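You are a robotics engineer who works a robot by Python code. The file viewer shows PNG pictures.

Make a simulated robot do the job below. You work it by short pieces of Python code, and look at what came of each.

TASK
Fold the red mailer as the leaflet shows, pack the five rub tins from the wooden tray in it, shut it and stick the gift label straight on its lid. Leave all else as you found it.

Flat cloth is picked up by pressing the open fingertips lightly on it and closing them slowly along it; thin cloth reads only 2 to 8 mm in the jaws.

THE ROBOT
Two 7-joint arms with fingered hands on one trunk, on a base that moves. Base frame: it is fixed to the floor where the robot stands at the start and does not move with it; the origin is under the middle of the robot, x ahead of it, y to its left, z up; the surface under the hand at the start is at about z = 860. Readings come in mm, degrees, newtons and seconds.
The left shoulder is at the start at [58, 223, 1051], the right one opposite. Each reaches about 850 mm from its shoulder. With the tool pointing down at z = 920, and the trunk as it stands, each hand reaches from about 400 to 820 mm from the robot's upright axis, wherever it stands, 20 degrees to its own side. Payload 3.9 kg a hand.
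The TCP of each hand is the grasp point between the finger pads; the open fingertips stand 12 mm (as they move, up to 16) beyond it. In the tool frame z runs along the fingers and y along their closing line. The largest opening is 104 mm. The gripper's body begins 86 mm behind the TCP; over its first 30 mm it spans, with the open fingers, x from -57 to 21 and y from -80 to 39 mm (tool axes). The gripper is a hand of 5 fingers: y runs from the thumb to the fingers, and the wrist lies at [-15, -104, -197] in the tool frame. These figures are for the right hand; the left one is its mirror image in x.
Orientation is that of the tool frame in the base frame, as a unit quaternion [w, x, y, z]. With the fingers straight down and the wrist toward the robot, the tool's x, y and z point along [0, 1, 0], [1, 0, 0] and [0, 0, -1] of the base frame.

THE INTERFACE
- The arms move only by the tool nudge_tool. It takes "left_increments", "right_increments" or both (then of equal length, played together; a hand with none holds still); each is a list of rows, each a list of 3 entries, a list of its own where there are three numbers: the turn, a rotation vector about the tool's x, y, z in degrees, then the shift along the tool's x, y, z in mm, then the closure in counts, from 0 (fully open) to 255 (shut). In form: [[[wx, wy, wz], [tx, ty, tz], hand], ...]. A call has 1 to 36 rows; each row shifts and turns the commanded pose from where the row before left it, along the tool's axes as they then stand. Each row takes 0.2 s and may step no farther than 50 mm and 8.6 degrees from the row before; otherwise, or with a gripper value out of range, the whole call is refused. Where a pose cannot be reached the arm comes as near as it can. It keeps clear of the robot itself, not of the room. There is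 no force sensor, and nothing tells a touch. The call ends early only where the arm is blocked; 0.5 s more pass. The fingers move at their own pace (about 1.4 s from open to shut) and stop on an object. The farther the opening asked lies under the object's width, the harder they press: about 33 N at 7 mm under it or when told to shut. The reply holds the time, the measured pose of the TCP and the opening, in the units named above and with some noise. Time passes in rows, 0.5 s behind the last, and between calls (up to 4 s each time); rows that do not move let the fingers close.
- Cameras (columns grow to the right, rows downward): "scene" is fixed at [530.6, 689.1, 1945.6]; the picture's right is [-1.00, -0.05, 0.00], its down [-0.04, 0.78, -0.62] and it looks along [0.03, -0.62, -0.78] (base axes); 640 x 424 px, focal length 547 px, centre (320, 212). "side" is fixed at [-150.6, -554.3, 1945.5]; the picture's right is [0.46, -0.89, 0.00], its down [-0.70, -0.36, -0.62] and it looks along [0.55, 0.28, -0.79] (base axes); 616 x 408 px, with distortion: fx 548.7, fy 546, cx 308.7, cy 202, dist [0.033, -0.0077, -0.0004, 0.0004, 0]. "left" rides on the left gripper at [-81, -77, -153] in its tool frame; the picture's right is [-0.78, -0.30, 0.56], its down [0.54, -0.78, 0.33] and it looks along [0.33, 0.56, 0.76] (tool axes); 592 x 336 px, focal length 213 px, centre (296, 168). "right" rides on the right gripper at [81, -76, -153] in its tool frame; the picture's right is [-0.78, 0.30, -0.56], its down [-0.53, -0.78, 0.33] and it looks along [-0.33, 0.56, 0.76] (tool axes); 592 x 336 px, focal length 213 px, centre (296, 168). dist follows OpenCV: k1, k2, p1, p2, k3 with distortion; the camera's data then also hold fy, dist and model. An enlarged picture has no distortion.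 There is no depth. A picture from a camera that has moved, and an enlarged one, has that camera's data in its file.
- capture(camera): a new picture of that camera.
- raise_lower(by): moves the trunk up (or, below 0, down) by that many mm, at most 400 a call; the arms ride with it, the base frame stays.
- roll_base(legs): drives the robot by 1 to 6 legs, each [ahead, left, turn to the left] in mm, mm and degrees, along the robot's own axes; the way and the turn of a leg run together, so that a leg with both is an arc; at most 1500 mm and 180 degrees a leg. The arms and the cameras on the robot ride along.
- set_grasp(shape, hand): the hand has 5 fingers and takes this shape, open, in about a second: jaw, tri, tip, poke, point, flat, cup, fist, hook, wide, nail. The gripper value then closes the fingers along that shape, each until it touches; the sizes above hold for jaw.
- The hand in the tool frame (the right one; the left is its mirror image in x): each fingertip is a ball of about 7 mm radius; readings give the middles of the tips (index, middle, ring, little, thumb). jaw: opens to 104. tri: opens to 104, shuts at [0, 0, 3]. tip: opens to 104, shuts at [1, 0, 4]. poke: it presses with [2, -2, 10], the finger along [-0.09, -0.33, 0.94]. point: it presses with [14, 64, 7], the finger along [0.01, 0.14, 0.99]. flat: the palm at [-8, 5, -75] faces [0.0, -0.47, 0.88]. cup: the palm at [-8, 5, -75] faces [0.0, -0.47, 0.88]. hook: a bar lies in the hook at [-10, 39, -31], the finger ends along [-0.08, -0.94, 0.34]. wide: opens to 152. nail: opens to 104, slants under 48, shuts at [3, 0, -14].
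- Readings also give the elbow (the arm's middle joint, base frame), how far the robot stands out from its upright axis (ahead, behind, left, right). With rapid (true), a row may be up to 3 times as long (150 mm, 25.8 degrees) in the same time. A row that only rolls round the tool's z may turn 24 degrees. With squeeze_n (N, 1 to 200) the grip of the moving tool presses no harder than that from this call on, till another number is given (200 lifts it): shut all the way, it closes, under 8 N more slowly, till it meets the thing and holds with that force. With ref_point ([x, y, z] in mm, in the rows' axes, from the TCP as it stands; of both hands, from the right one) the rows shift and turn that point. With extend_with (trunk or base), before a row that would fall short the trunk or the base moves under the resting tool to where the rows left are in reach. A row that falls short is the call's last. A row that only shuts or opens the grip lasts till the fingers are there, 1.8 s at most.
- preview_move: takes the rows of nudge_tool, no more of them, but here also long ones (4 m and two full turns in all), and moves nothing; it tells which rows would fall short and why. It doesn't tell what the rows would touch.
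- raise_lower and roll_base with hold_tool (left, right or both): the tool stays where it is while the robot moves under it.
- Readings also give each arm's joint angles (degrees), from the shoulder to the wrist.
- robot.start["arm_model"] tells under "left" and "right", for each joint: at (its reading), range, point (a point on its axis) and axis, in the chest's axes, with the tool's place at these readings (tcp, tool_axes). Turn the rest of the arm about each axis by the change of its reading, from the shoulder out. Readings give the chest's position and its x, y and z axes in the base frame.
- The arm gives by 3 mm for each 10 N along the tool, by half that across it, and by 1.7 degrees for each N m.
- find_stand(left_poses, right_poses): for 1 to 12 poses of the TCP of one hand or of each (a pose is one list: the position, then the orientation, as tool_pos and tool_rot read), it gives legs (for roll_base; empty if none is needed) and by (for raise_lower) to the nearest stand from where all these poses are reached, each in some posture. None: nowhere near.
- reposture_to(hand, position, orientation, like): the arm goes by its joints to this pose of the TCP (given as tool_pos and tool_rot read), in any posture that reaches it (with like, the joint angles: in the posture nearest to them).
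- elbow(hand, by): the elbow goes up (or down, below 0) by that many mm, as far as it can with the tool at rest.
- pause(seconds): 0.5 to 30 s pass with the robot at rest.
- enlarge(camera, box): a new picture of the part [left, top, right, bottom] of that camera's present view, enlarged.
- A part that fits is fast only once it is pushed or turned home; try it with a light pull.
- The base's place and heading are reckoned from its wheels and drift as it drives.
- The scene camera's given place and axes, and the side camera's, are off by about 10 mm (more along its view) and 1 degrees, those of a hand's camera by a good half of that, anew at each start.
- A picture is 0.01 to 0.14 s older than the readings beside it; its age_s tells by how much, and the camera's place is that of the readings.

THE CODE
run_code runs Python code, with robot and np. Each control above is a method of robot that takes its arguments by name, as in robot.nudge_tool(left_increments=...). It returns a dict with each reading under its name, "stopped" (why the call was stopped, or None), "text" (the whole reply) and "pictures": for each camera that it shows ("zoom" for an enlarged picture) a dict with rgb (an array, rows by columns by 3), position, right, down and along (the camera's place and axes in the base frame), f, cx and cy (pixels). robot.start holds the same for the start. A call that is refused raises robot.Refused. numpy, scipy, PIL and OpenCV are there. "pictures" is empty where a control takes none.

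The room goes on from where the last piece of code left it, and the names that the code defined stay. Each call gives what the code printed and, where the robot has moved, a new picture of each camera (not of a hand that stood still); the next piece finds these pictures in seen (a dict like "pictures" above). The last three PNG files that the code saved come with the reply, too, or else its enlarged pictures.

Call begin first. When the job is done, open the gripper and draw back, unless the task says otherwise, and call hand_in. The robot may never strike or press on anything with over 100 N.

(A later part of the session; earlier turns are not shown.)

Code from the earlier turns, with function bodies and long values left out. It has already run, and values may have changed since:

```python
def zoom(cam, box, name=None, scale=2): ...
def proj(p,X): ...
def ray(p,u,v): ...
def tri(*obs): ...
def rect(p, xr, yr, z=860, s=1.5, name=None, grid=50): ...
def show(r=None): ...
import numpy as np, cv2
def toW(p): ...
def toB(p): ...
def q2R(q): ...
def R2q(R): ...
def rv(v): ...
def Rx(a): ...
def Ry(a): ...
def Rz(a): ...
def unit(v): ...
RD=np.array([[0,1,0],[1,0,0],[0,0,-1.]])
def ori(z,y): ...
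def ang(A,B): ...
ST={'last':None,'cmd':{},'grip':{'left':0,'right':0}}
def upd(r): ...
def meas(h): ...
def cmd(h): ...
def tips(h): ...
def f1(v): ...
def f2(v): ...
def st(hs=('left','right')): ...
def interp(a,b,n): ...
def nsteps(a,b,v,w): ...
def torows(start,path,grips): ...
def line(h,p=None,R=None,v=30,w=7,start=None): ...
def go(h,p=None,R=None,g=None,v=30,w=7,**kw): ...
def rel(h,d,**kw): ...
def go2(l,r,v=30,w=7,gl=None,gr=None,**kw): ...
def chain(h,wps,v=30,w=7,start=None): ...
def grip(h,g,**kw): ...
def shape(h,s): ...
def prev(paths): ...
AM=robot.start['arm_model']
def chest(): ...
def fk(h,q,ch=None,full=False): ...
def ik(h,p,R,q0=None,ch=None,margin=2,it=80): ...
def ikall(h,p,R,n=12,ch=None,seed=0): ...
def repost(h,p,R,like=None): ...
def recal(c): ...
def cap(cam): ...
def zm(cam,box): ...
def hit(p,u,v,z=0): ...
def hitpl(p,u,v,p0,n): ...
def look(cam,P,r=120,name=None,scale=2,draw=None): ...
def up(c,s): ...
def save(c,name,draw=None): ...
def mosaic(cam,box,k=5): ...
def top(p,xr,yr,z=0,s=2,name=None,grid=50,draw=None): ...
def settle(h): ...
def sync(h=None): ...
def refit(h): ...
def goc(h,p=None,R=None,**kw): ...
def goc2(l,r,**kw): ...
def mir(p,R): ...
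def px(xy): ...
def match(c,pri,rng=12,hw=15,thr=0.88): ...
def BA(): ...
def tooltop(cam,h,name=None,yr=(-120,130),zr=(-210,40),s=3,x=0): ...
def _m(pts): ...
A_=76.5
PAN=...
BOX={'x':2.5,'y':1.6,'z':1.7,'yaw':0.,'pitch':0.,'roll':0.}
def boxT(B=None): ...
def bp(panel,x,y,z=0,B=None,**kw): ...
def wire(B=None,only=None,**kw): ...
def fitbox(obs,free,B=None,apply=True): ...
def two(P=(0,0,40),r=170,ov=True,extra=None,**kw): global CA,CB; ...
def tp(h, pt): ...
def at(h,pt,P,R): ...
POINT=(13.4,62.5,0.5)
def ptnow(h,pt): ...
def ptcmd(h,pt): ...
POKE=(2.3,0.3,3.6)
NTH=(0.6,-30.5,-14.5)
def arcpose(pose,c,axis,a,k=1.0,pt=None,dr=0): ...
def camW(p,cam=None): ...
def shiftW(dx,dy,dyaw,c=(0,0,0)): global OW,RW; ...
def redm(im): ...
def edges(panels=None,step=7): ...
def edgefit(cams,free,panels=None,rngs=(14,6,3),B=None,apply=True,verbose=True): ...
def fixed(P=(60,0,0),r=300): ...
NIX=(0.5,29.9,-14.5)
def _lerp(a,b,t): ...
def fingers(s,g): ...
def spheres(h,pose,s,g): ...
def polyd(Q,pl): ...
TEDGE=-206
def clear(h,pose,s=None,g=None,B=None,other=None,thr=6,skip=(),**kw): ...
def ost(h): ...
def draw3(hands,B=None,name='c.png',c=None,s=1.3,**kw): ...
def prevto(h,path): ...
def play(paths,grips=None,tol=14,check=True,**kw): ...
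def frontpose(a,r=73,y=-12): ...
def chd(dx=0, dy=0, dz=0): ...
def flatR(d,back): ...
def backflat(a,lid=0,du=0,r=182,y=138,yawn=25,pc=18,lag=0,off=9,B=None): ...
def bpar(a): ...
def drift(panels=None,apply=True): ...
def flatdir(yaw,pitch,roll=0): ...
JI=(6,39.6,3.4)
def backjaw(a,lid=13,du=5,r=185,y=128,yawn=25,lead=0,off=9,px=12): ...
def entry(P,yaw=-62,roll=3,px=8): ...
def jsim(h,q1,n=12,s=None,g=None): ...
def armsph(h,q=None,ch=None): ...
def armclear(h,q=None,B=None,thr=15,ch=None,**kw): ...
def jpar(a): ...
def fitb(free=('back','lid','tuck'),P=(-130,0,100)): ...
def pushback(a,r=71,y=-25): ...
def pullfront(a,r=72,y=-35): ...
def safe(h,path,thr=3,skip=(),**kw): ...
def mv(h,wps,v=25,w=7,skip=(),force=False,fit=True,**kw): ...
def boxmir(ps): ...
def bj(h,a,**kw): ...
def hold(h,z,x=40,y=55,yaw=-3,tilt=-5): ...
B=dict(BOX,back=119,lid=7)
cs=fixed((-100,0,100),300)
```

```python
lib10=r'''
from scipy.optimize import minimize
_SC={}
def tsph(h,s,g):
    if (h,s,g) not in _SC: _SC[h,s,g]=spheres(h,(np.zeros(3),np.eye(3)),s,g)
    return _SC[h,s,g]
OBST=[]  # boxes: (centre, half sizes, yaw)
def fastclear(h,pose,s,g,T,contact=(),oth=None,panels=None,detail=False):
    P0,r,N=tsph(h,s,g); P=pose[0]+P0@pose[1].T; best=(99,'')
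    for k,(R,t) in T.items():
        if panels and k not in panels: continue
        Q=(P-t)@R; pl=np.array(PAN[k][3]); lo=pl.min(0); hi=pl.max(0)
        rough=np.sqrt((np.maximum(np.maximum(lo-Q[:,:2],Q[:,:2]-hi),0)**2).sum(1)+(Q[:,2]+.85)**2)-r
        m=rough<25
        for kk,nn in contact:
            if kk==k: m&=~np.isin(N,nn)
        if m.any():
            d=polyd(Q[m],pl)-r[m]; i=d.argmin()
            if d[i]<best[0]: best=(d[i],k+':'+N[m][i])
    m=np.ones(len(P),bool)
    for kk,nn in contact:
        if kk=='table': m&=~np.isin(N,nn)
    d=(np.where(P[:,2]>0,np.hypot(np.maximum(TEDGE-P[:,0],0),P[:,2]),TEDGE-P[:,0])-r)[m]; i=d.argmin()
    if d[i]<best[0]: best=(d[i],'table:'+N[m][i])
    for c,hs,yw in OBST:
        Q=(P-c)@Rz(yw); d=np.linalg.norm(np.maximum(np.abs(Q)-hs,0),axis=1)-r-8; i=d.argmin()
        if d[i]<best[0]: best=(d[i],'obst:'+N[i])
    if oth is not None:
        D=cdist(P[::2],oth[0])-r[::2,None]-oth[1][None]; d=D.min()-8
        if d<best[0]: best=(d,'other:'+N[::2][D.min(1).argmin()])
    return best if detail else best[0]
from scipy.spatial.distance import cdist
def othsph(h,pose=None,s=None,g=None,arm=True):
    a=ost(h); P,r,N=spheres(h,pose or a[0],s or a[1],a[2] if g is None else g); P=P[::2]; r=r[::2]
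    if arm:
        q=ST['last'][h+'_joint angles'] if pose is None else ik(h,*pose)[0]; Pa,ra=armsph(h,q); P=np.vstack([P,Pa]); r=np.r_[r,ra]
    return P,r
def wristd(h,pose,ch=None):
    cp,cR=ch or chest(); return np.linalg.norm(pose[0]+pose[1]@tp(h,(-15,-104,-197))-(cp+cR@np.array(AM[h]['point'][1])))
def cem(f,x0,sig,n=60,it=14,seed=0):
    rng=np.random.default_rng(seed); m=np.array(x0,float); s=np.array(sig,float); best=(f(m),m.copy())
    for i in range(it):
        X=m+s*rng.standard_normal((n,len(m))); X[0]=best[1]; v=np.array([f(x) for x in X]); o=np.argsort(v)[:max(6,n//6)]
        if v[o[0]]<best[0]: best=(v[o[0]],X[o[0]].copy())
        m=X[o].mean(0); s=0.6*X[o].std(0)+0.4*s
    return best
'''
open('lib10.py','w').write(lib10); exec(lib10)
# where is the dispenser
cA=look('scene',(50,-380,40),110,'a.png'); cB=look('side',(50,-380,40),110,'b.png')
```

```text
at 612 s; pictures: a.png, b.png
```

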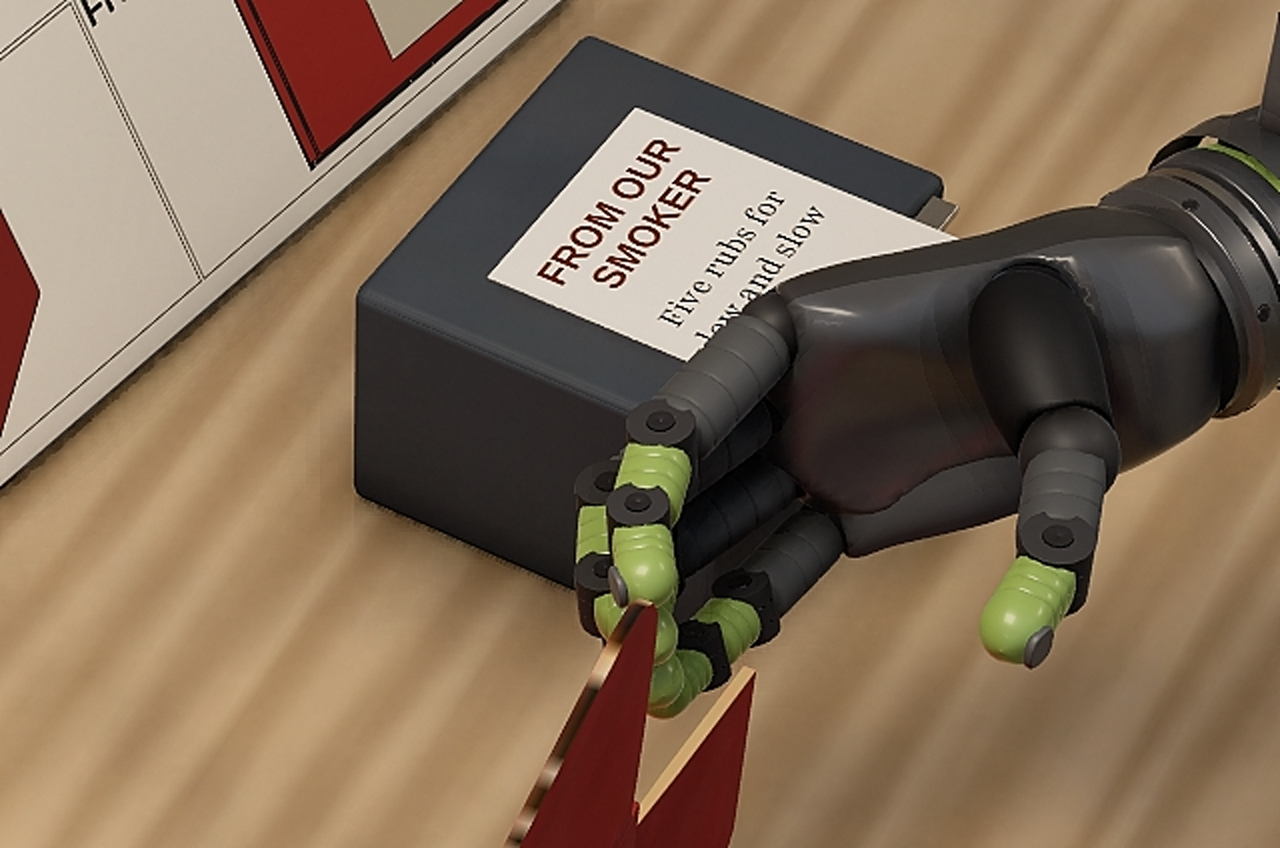

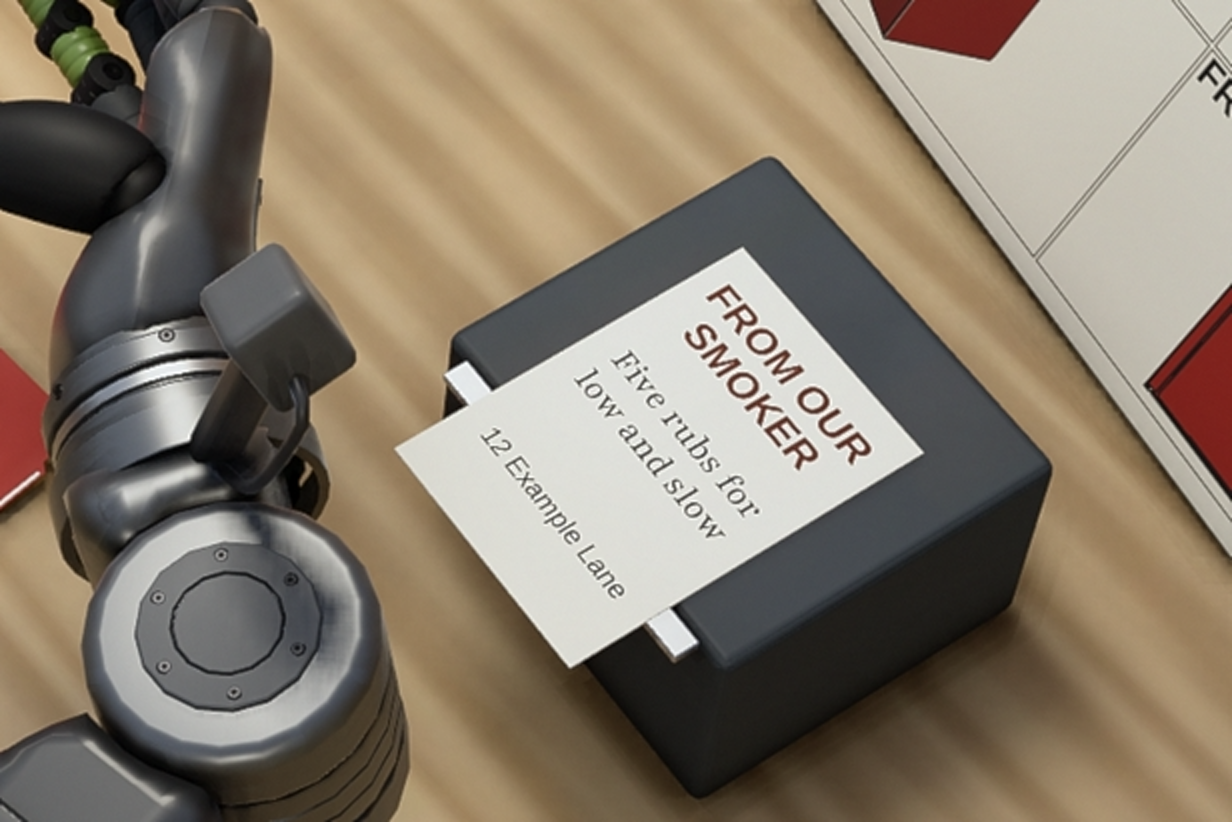

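```python
L1,e1=tri((cA,489,277),(cB,743,247)); L2,e2=tri((cA,637,108),(cB,923,452)); print(f1(L1),e1,f1(L2),e2)
zl=(L1[2]+L2[2])/2
L3=hit(cB,395,449,zl); L4=hit(cB,570,668,zl); print(f1(L3),f1(L4))
for u in[(770,157),(1052,468),(722,672),(453,335)]: print(f1(hit(cB,*u,zl-1)))
OBST[:]=[(np.array([25,-415,35.]),np.array([72,66,37.]),-4)]
import time
def earpose(h,ear,e,x,B=None):
    s=1 if ear[-1]=='L' else -1; sx=1 if ear[0]=='b' else -1
    kn=[0,60,122]; I=lambda v:np.interp(e,kn,v)
    yaw,tilt,roll=I(x[0:3]),I(x[3:6]),I(x[6:9]); r,z=x[9],x[10]
    R=Rz(BOX['yaw']-s*yaw)@Ry(tilt)@Rx(s*roll)@RD
    return at(h,POINT,bp(ear,sx*(A_+z),s*(111+r),-9,B=B,**{ear:e}),R)
def optear(h,ear,x0,B,oth,emax=122):
    es=[-12,0,20,40,60,80,100,emax]; Ts=[boxT(dict(B,**{ear:max(e,0)})) for e in es]
    def f(x,det=False):
        c=[];pen=0
        for e,T in zip(es,Ts):
            ps=earpose(h,ear,e,x,B); c.append(fastclear(h,ps,'point',0,T,[(ear,['i3'])],oth,detail=True)); pen+=max(0,wristd(h,ps)-585)*0.5
        if det: return [(round(a,1),b) for a,b in c]
        v=np.array([a for a,b in c]); v2=np.minimum(v,9)
        return -v2.min()-0.2*v2.mean()+pen+0.03*np.abs(x[6:9]).sum()+0.015*np.abs(np.diff(x[:9].reshape(3,3))).sum()+0.06*(x[10]-30)+0.15*abs(x[9]-60)+2*max(0,x[9]-62)+2*max(0,22-x[10])+2*max(0,x[10]-56)
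    v,x=cem(f,x0,[15]*3+[10]*3+[8]*3+[3,8],n=50,it=12); print(ear,f1(x),f(x,True)); return x
HLe=hold('left',7,x=38,y=22); oth=othsph('left',HLe)
t=time.time()
XB=optear('right','beR',[85,75,60,-28,-28,-28,0,0,0,58,42],dict(BOX),oth)
XF=optear('right','feR',[90,95,100,-20,-20,-20,0,0,0,58,45],dict(BOX,beR=93),oth)
print(time.time()-t)
```

```text
[93.9, -378.3, 74.8] [0.3, 0.3] [85.9, -453.7, 74.8] [0.3, 0.3]
[-19.5, -366.9, 74.8] [-27.3, -442.5, 74.8]
[120.9, -361.2, 73.8]
[109.2, -477.7, 73.8]
[2.0, -466.9, 73.8]
[15.9, -349.7, 73.8]
beR [79.2, 74.8, 64.3, -3.6, -24.3, -23.8, -1.1, 0.7, -3.2, 61.3, 38.2] [(np.float64(10.6), 'beR:t3'), (np.float64(-0.3), 'beR:i2'), (np.float64(2.4), 'beR:i2'), (np.float64(5.6), 'beR:i2'), (np.float64(8.8), 'beR:i2'), (np.float64(10.6), 'beR:i2'), (np.float64(11.3), 'beR:i2'), (np.float64(10.7), 'beR:i2')]
feR [48.2, 77.4, 80.9, -28.9, -29.0, -28.6, 13.5, 1.2, -1.1, 60.0, 32.4] [(np.float64(21.6), 'feR:i2'), (np.float64(9.3), 'feR:i2'), (np.float64(10.1), 'feR:i2'), (np.float64(10.8), 'feR:i2'), (np.float64(11.3), 'feR:i2'), (np.float64(12.0), 'feR:i2'), (np.float64(10.0), 'beR:i3'), (np.float64(9.6), 'feR:i2')]
32.14426302909851
at 612 s; pictures: none, as the robot has not moved
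```

```python
OBST[:]=[(np.array([47,-413,37.]),np.array([72,60,38.]),-6)]
def press(h,x,y,yaw=-3,tilt=-5,depth=2):
    go(h,*hold(h,9,x,y,yaw,tilt),v=5); go(h,*hold(h,depth,x,y,yaw,tilt),v=3)
rel('left',[0,0,16],v=5); go('left',*hold('left',20,38,22),v=10); refit('left'); press('left',38,22)
mv('right',[(np.array([-110,-270,170.]),Rz(70)@Ry(-10)@RD)]); r=upd(robot.elbow(hand='right',by=100))
shape('right','point')
p0=earpose('right','beR',-14,XB)
mv('right',[(p0[0]+[0,-45,60],p0[1]),(p0[0]+[0,-35,0],p0[1]),p0]); st()
def foldear(h,ear,X,e0=-10,e1=120,hold_s=10):
    play({h:[earpose(h,ear,e,X) for e in np.linspace(e0,e1,int((e1-e0)/4)+1)]}); upd(robot.pause(seconds=hold_s)); st()
foldear('right','beR',XB)
two((-130,-80,50),150,beR=120); save(up(cap('left'),2),'c.png',wire(beR=120))
```

```text
left point p [-167.6, -14.3, 0.9] err [-0.8, -1.7, 3.8] aerr 1.1 z [0.11, 0.01, -0.99] y [0.99, 0.12, 0.11] w 95.8 q [77, 15, -95, 110, 30, -96, 102] elb [-281, 288, 210]
right point p [-26.3, -223.6, 38.4] err [0.1, 0.0, 1.2] aerr 0.1 z [-0.01, 0.06, -1.0] y [0.12, 0.99, 0.06] w 96.2 q [87, 37, -93, 52, 131, -70, -77] elb [-313, -400, 270]
left point p [-167.8, -14.5, 1.1] err [-1.0, -1.8, 4.0] aerr 1.1 z [0.11, 0.01, -0.99] y [0.99, 0.12, 0.11] w 0.0 q [77, 15, -95, 110, 30, -96, 102] elb [-281, 288, 210]
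right point p [-127.4, -145.3, 13.4] err [-0.2, -1.4, 0.5] aerr 0.1 z [0.1, 0.4, -0.91] y [0.33, 0.85, 0.41] w 0.0 q [74, 57, -91, 94, 138, -32, -69] elb [-404, -483, 239]
at 644 s; pictures: scene, right, left, side, a.png, b.png, c.png
```

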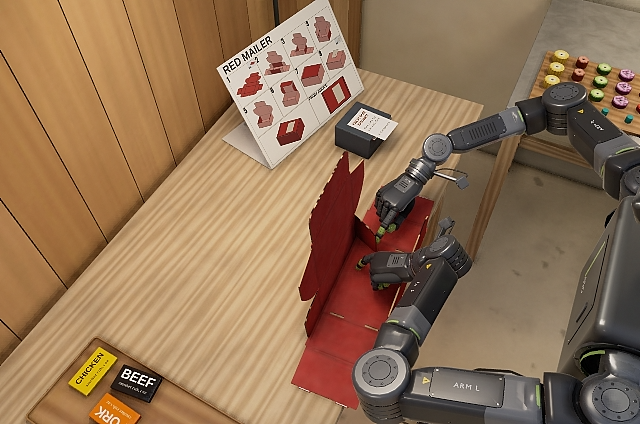

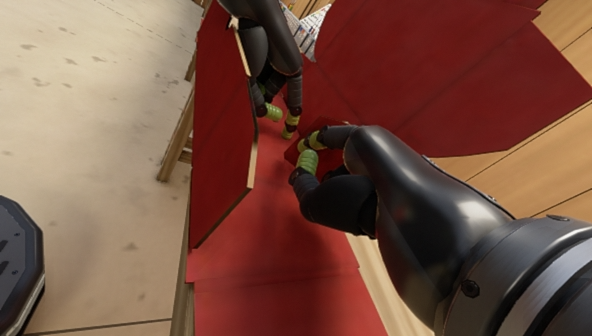

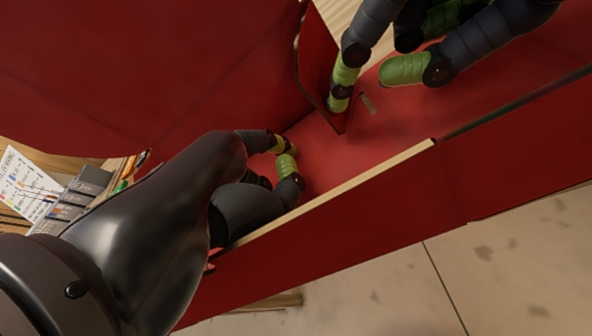

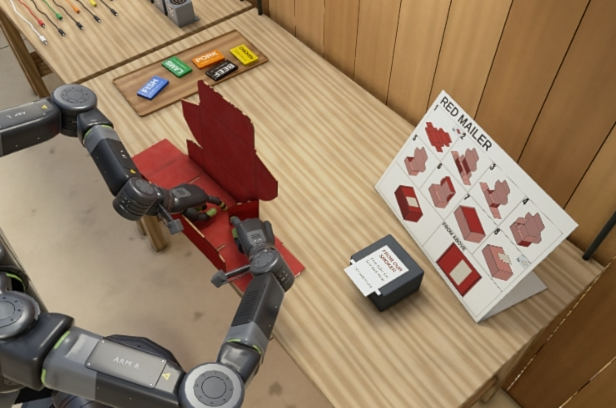

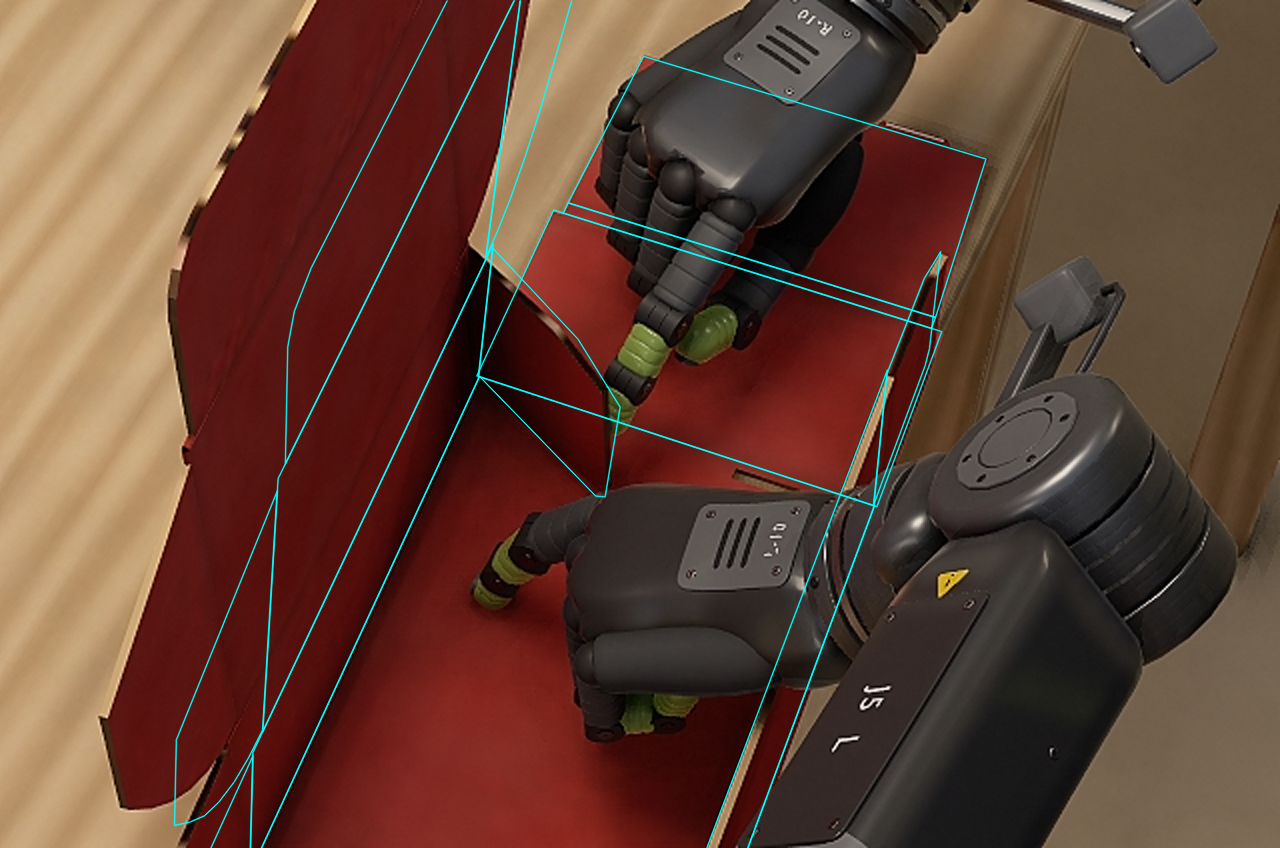

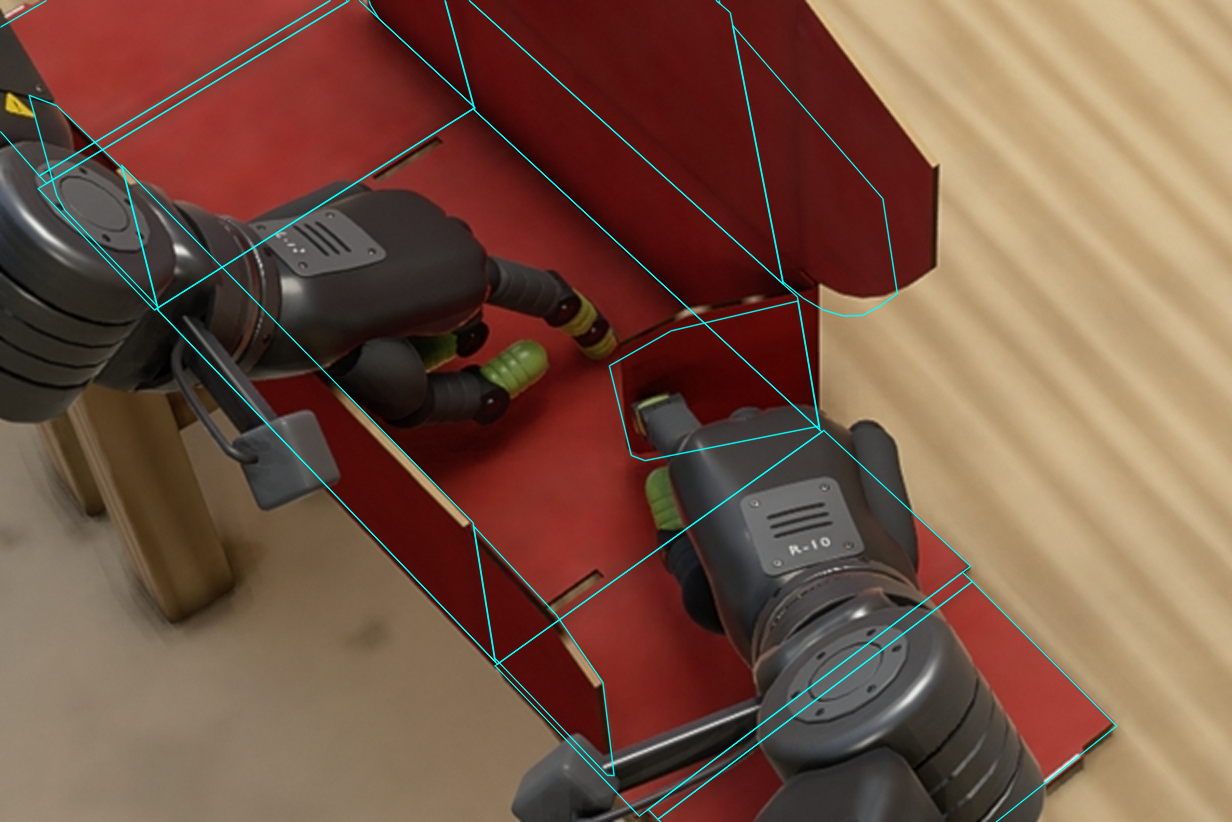

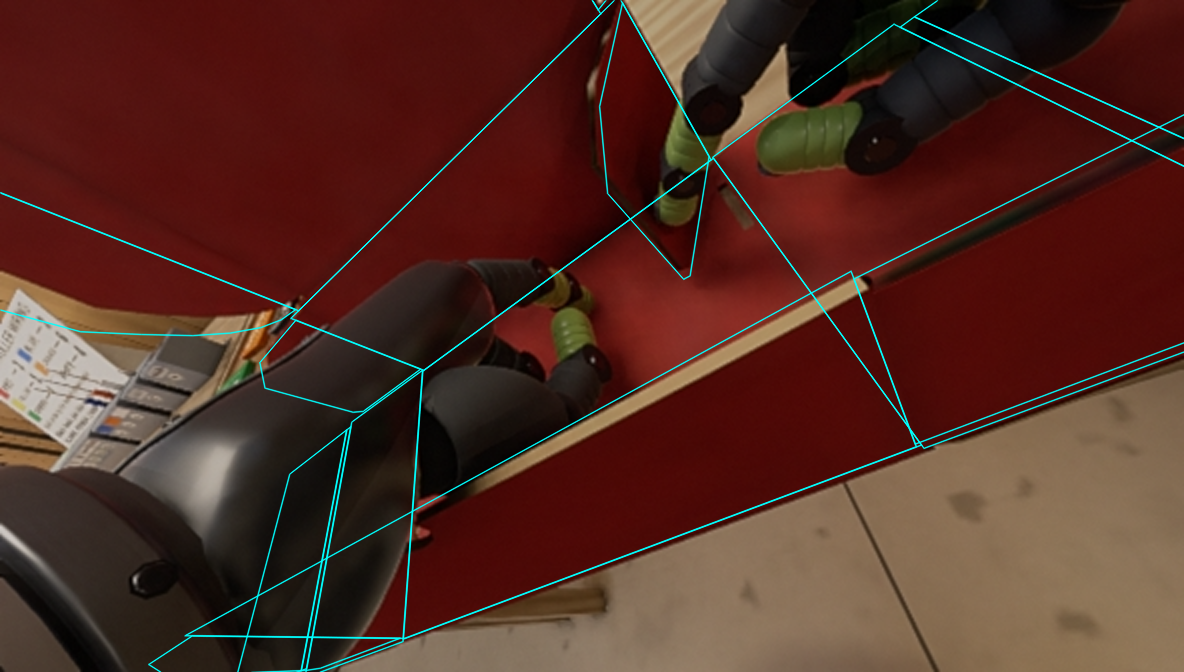

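```python
import inspect
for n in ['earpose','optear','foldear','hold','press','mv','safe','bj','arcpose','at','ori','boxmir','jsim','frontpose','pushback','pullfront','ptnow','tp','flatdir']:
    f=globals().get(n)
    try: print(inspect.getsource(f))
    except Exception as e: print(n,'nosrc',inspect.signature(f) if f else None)
print(XB,XF,BOX,POINT,POKE,NTH,NIX,JI,OBST)
st()
two((-120,0,60),220)
```

```text
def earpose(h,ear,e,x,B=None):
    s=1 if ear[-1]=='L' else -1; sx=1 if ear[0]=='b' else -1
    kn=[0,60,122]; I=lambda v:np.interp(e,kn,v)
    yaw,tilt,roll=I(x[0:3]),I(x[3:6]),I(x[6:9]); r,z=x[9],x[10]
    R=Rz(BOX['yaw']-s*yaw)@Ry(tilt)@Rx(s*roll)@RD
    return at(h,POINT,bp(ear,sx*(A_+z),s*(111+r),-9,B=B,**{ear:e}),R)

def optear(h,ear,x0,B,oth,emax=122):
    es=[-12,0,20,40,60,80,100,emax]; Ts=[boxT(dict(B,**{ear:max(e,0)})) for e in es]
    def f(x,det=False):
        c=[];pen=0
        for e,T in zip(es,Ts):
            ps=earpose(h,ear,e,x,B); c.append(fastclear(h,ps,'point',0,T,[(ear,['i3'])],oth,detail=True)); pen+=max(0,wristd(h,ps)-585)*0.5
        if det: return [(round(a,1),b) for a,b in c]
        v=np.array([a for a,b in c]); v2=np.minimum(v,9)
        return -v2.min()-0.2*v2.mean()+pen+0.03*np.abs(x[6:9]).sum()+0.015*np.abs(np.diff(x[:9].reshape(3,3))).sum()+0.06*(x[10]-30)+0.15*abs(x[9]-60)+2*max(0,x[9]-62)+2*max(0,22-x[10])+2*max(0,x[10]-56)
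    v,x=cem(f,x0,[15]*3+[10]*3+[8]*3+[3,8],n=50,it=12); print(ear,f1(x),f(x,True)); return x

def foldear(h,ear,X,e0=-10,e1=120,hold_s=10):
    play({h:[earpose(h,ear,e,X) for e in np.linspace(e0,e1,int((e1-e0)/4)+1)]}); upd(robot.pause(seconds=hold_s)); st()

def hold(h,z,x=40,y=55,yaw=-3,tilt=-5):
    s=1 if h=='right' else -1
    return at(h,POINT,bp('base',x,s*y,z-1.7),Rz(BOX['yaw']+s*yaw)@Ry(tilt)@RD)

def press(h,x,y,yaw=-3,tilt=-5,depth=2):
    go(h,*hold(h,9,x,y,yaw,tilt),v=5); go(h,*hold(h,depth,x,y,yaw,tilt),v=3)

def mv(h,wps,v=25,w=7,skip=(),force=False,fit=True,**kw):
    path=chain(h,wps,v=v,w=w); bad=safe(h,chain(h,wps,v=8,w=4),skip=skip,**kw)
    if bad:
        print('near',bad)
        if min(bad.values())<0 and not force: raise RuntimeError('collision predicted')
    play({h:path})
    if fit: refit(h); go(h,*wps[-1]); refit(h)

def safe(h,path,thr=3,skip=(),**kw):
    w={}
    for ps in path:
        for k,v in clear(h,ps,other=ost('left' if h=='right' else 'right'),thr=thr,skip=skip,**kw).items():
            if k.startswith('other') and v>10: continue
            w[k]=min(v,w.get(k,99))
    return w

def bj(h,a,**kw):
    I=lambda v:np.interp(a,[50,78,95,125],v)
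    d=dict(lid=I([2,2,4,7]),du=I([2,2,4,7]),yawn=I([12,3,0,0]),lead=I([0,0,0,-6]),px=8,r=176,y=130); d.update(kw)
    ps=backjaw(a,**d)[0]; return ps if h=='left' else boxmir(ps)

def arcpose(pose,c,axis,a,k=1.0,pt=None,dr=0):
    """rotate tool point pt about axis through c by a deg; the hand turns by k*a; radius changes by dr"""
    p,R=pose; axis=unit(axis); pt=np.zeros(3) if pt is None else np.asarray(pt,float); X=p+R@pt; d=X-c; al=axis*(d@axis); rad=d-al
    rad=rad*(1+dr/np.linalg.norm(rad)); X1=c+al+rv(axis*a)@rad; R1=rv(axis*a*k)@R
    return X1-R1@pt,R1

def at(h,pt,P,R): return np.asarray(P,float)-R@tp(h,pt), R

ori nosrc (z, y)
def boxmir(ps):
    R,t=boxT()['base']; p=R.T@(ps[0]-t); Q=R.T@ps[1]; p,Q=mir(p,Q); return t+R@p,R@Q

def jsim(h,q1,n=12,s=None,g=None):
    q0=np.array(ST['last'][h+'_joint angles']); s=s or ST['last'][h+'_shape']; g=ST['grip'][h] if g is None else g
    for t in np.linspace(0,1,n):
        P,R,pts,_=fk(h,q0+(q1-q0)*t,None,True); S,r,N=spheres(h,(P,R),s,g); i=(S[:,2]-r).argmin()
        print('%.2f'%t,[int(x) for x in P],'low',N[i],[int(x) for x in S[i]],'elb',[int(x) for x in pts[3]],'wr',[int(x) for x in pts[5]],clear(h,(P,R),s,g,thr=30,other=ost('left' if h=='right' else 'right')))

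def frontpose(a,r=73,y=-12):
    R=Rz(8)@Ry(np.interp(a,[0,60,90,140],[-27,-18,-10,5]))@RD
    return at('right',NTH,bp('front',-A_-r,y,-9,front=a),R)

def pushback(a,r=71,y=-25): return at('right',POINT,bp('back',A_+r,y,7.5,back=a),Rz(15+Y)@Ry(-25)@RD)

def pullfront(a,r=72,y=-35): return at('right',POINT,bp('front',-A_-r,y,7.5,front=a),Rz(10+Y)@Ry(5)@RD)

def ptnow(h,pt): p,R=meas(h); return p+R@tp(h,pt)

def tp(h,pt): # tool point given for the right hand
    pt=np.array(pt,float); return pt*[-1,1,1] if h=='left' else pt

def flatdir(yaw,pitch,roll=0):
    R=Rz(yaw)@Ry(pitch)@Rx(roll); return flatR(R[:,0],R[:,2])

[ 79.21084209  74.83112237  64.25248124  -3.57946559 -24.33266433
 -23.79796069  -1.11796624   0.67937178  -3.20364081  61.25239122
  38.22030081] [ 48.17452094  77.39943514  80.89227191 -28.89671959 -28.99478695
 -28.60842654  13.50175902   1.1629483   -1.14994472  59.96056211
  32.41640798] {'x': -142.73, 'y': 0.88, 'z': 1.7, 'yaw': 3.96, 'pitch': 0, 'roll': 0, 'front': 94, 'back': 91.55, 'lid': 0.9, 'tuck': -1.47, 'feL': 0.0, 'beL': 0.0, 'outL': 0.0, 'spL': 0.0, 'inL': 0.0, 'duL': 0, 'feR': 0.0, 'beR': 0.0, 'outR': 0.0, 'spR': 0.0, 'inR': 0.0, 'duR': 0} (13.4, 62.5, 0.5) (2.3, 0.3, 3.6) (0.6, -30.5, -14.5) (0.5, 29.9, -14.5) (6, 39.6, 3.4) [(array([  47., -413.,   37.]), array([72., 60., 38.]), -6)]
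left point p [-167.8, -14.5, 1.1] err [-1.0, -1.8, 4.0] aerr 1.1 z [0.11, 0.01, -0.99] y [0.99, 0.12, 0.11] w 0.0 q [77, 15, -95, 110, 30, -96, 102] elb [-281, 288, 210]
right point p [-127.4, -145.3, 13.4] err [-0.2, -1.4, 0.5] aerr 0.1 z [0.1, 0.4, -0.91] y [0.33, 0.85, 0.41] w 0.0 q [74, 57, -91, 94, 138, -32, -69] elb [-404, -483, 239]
at 644 s; pictures: a.png, b.png
```

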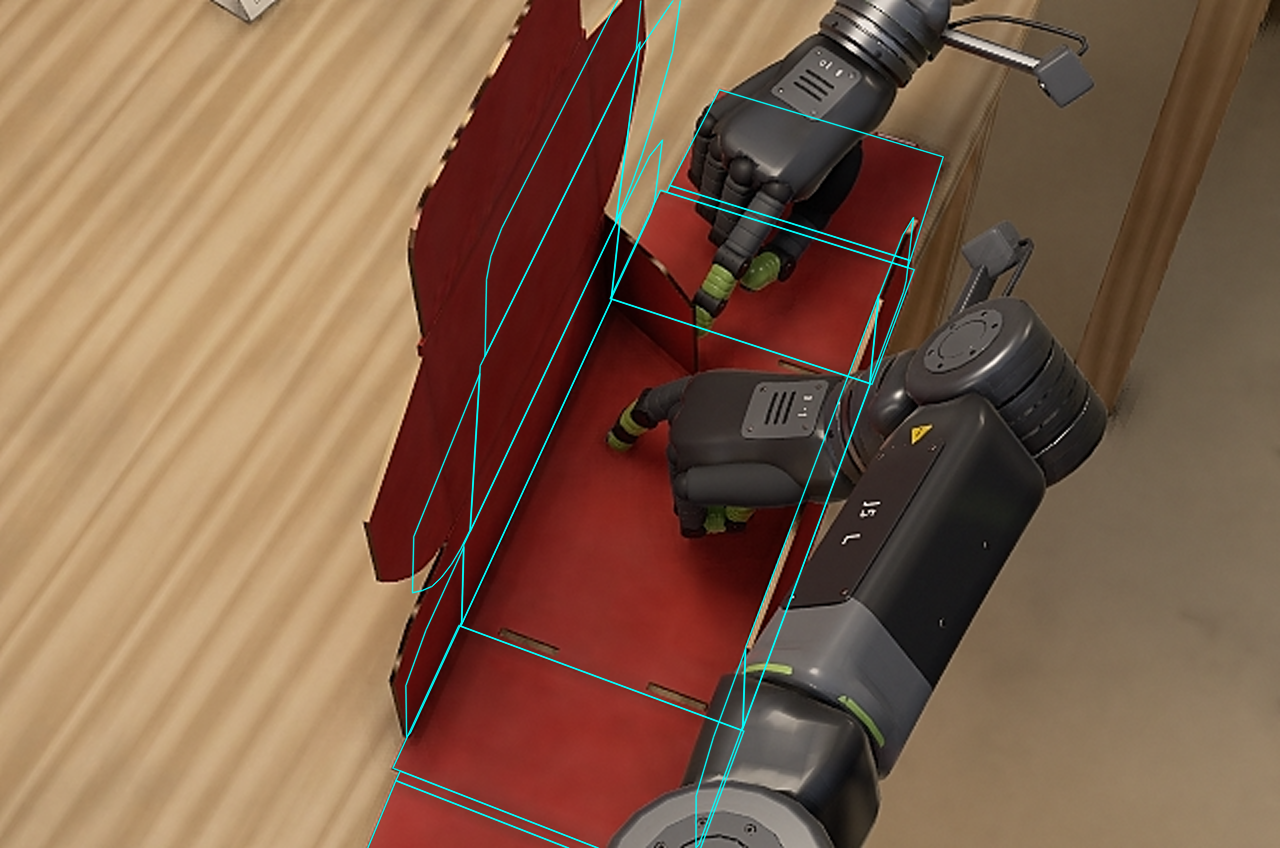

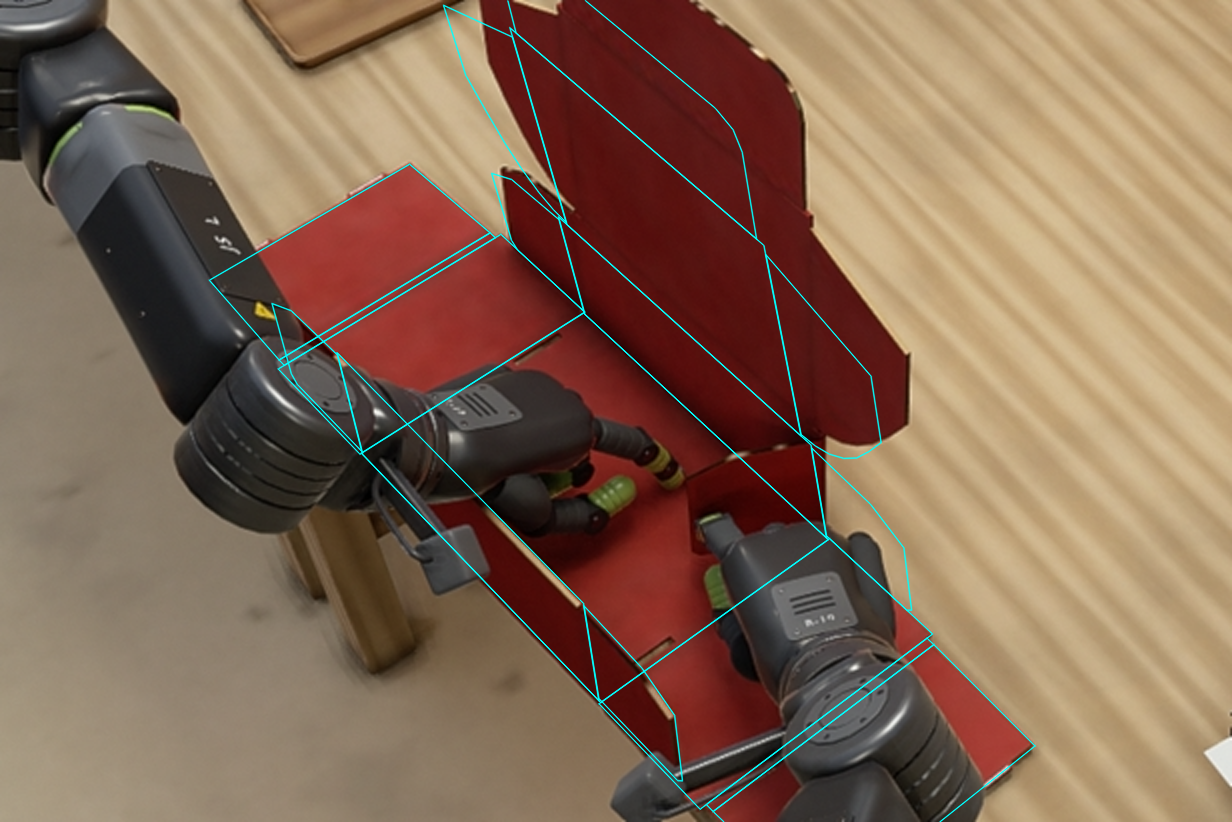

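```python
BOX['back']=83
cs=fixed((-60,0,120),300)
edgefit(cs,['back','lid'],panels=['beL','duL','duR','tuck'],rngs=(20,8,3),verbose=2)
BOX['beR']=120
play({'right':[earpose('right','beR',e,XB) for e in np.linspace(116,70,10)]})
upd(robot.pause(seconds=1))
cs=fixed((-60,0,120),300)
edgefit(cs,['back','lid'],panels=['beL','duL','duR','tuck'],rngs=(20,8,3),verbose=2)
BOX['beR']=92
two((-100,-60,60),150)
```

```text
{'back': 85.84, 'lid': -0.47} n [108, 110] med res 0.77 {'beL': 30, 'duL': 53, 'duR': 55, 'tuck': 80}
{'back': 84.98, 'lid': -0.42} n [110, 110] med res 0.73 {'beL': 31, 'duL': 53, 'duR': 55, 'tuck': 81}
at 648 s; pictures: scene, right, side, a.png, b.png
```

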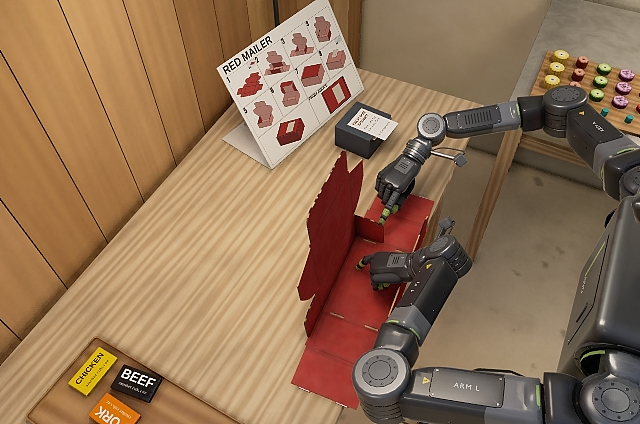

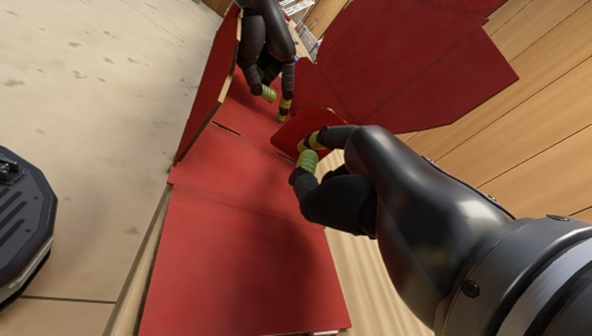

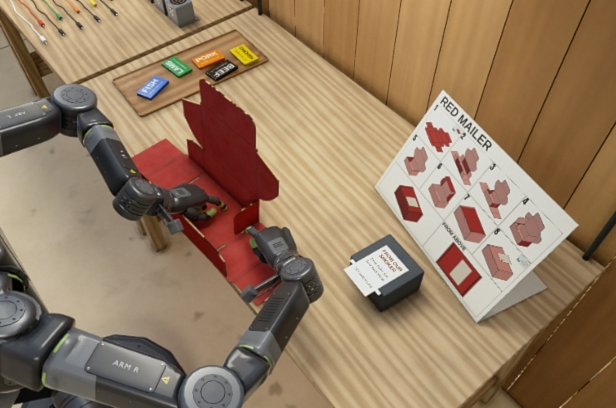

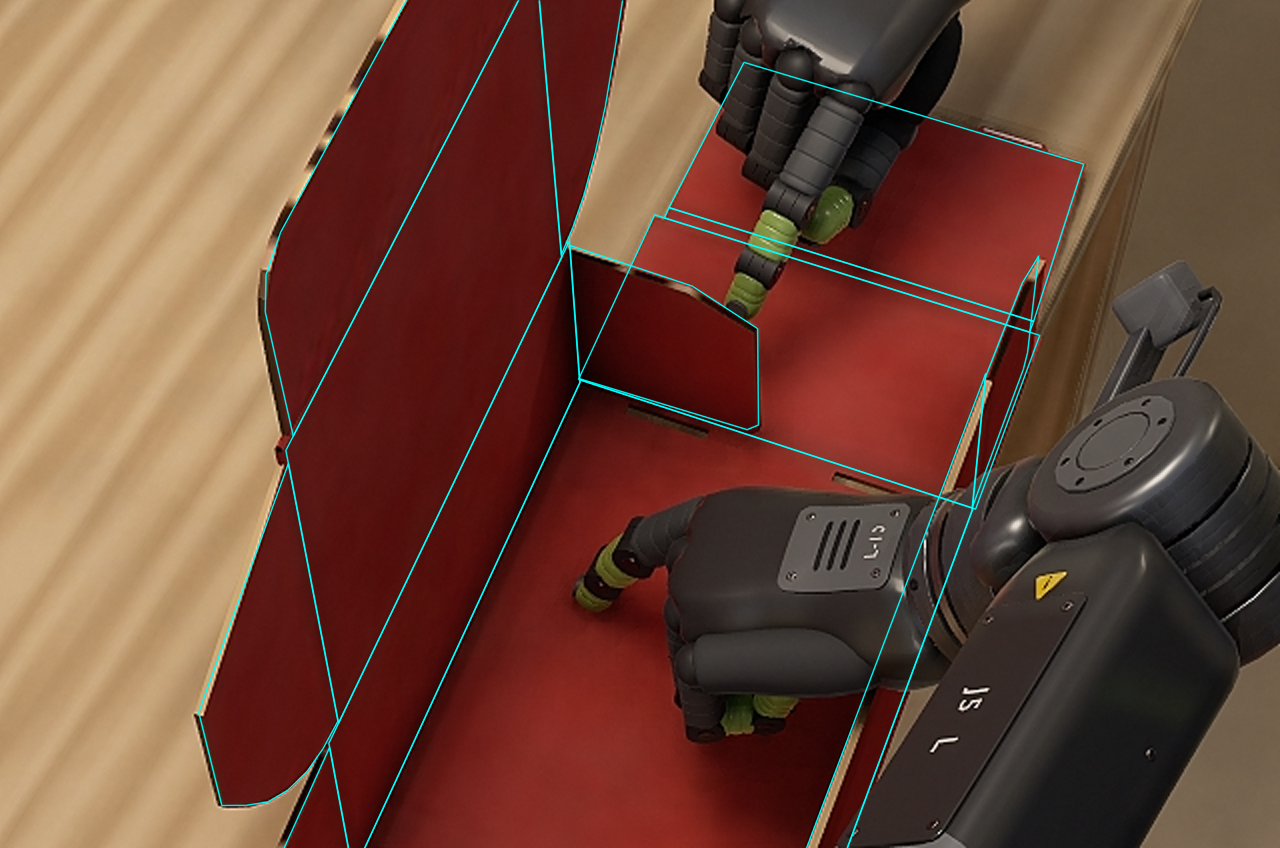

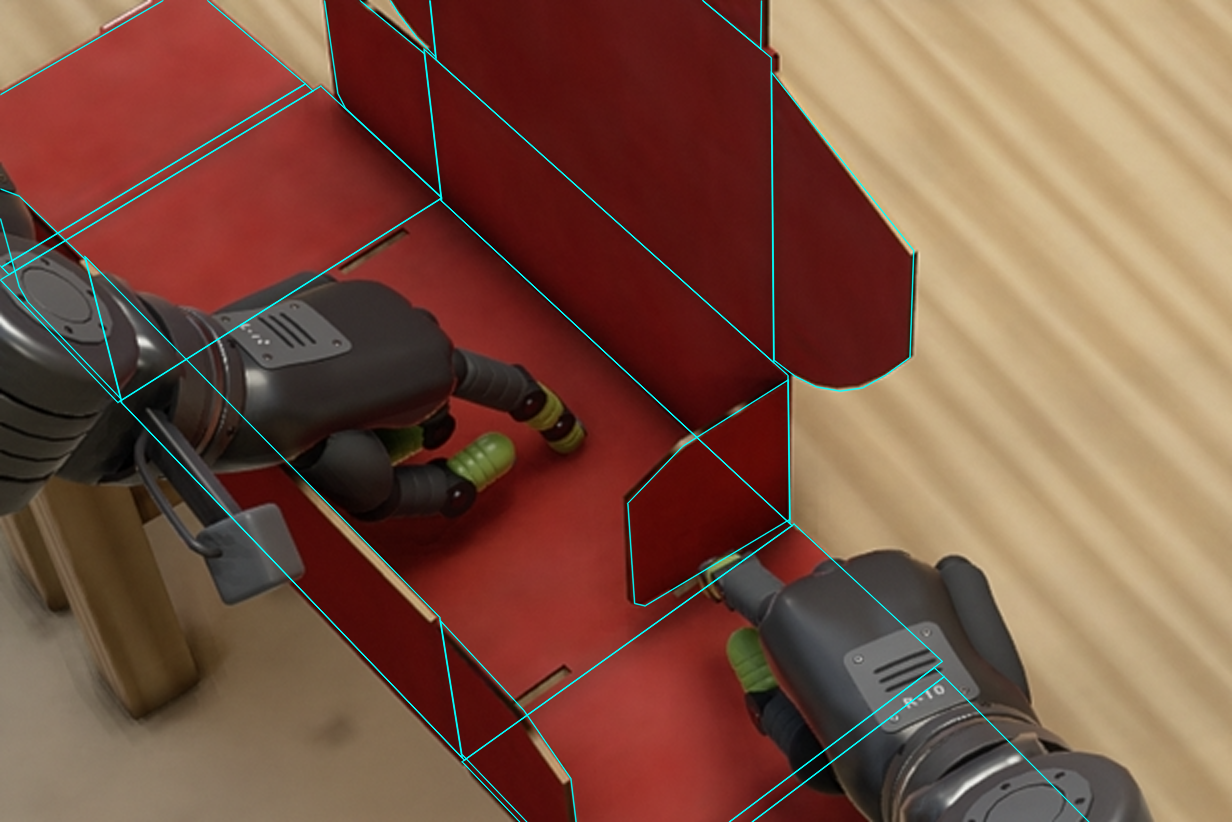

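```python
for i in range(2):
    upd(robot.pause(seconds=10))
    cs=fixed((-60,0,120),300)
    edgefit(cs,['back','lid'],panels=['beL','duL','duR','tuck'],rngs=(8,3))
cs=fixed((-140,0,20),300)
edgefit(cs,['x','y','yaw'],panels=['inL','inR','outL','outR'],rngs=(6,3),apply=False)
z=look('side',bp('front',-160,-111),70,'a.png',draw=wire(front=92))
z2=look('scene',bp('front',-160,-111),70,'b.png',draw=wire(front=92))
z3=look('scene',bp('beR',100,-150),70,'c.png',draw=wire())
```

```text
{'back': 84.93, 'lid': -0.38} n [109, 110] med res 0.74 
{'back': 84.93, 'lid': -0.39} n [109, 110] med res 0.73 
{'x': -143.01, 'y': 1.34, 'yaw': 3.81} n [53, 51] med res 0.31
at 668 s; pictures: scene, left, side, a.png, b.png, c.png
```

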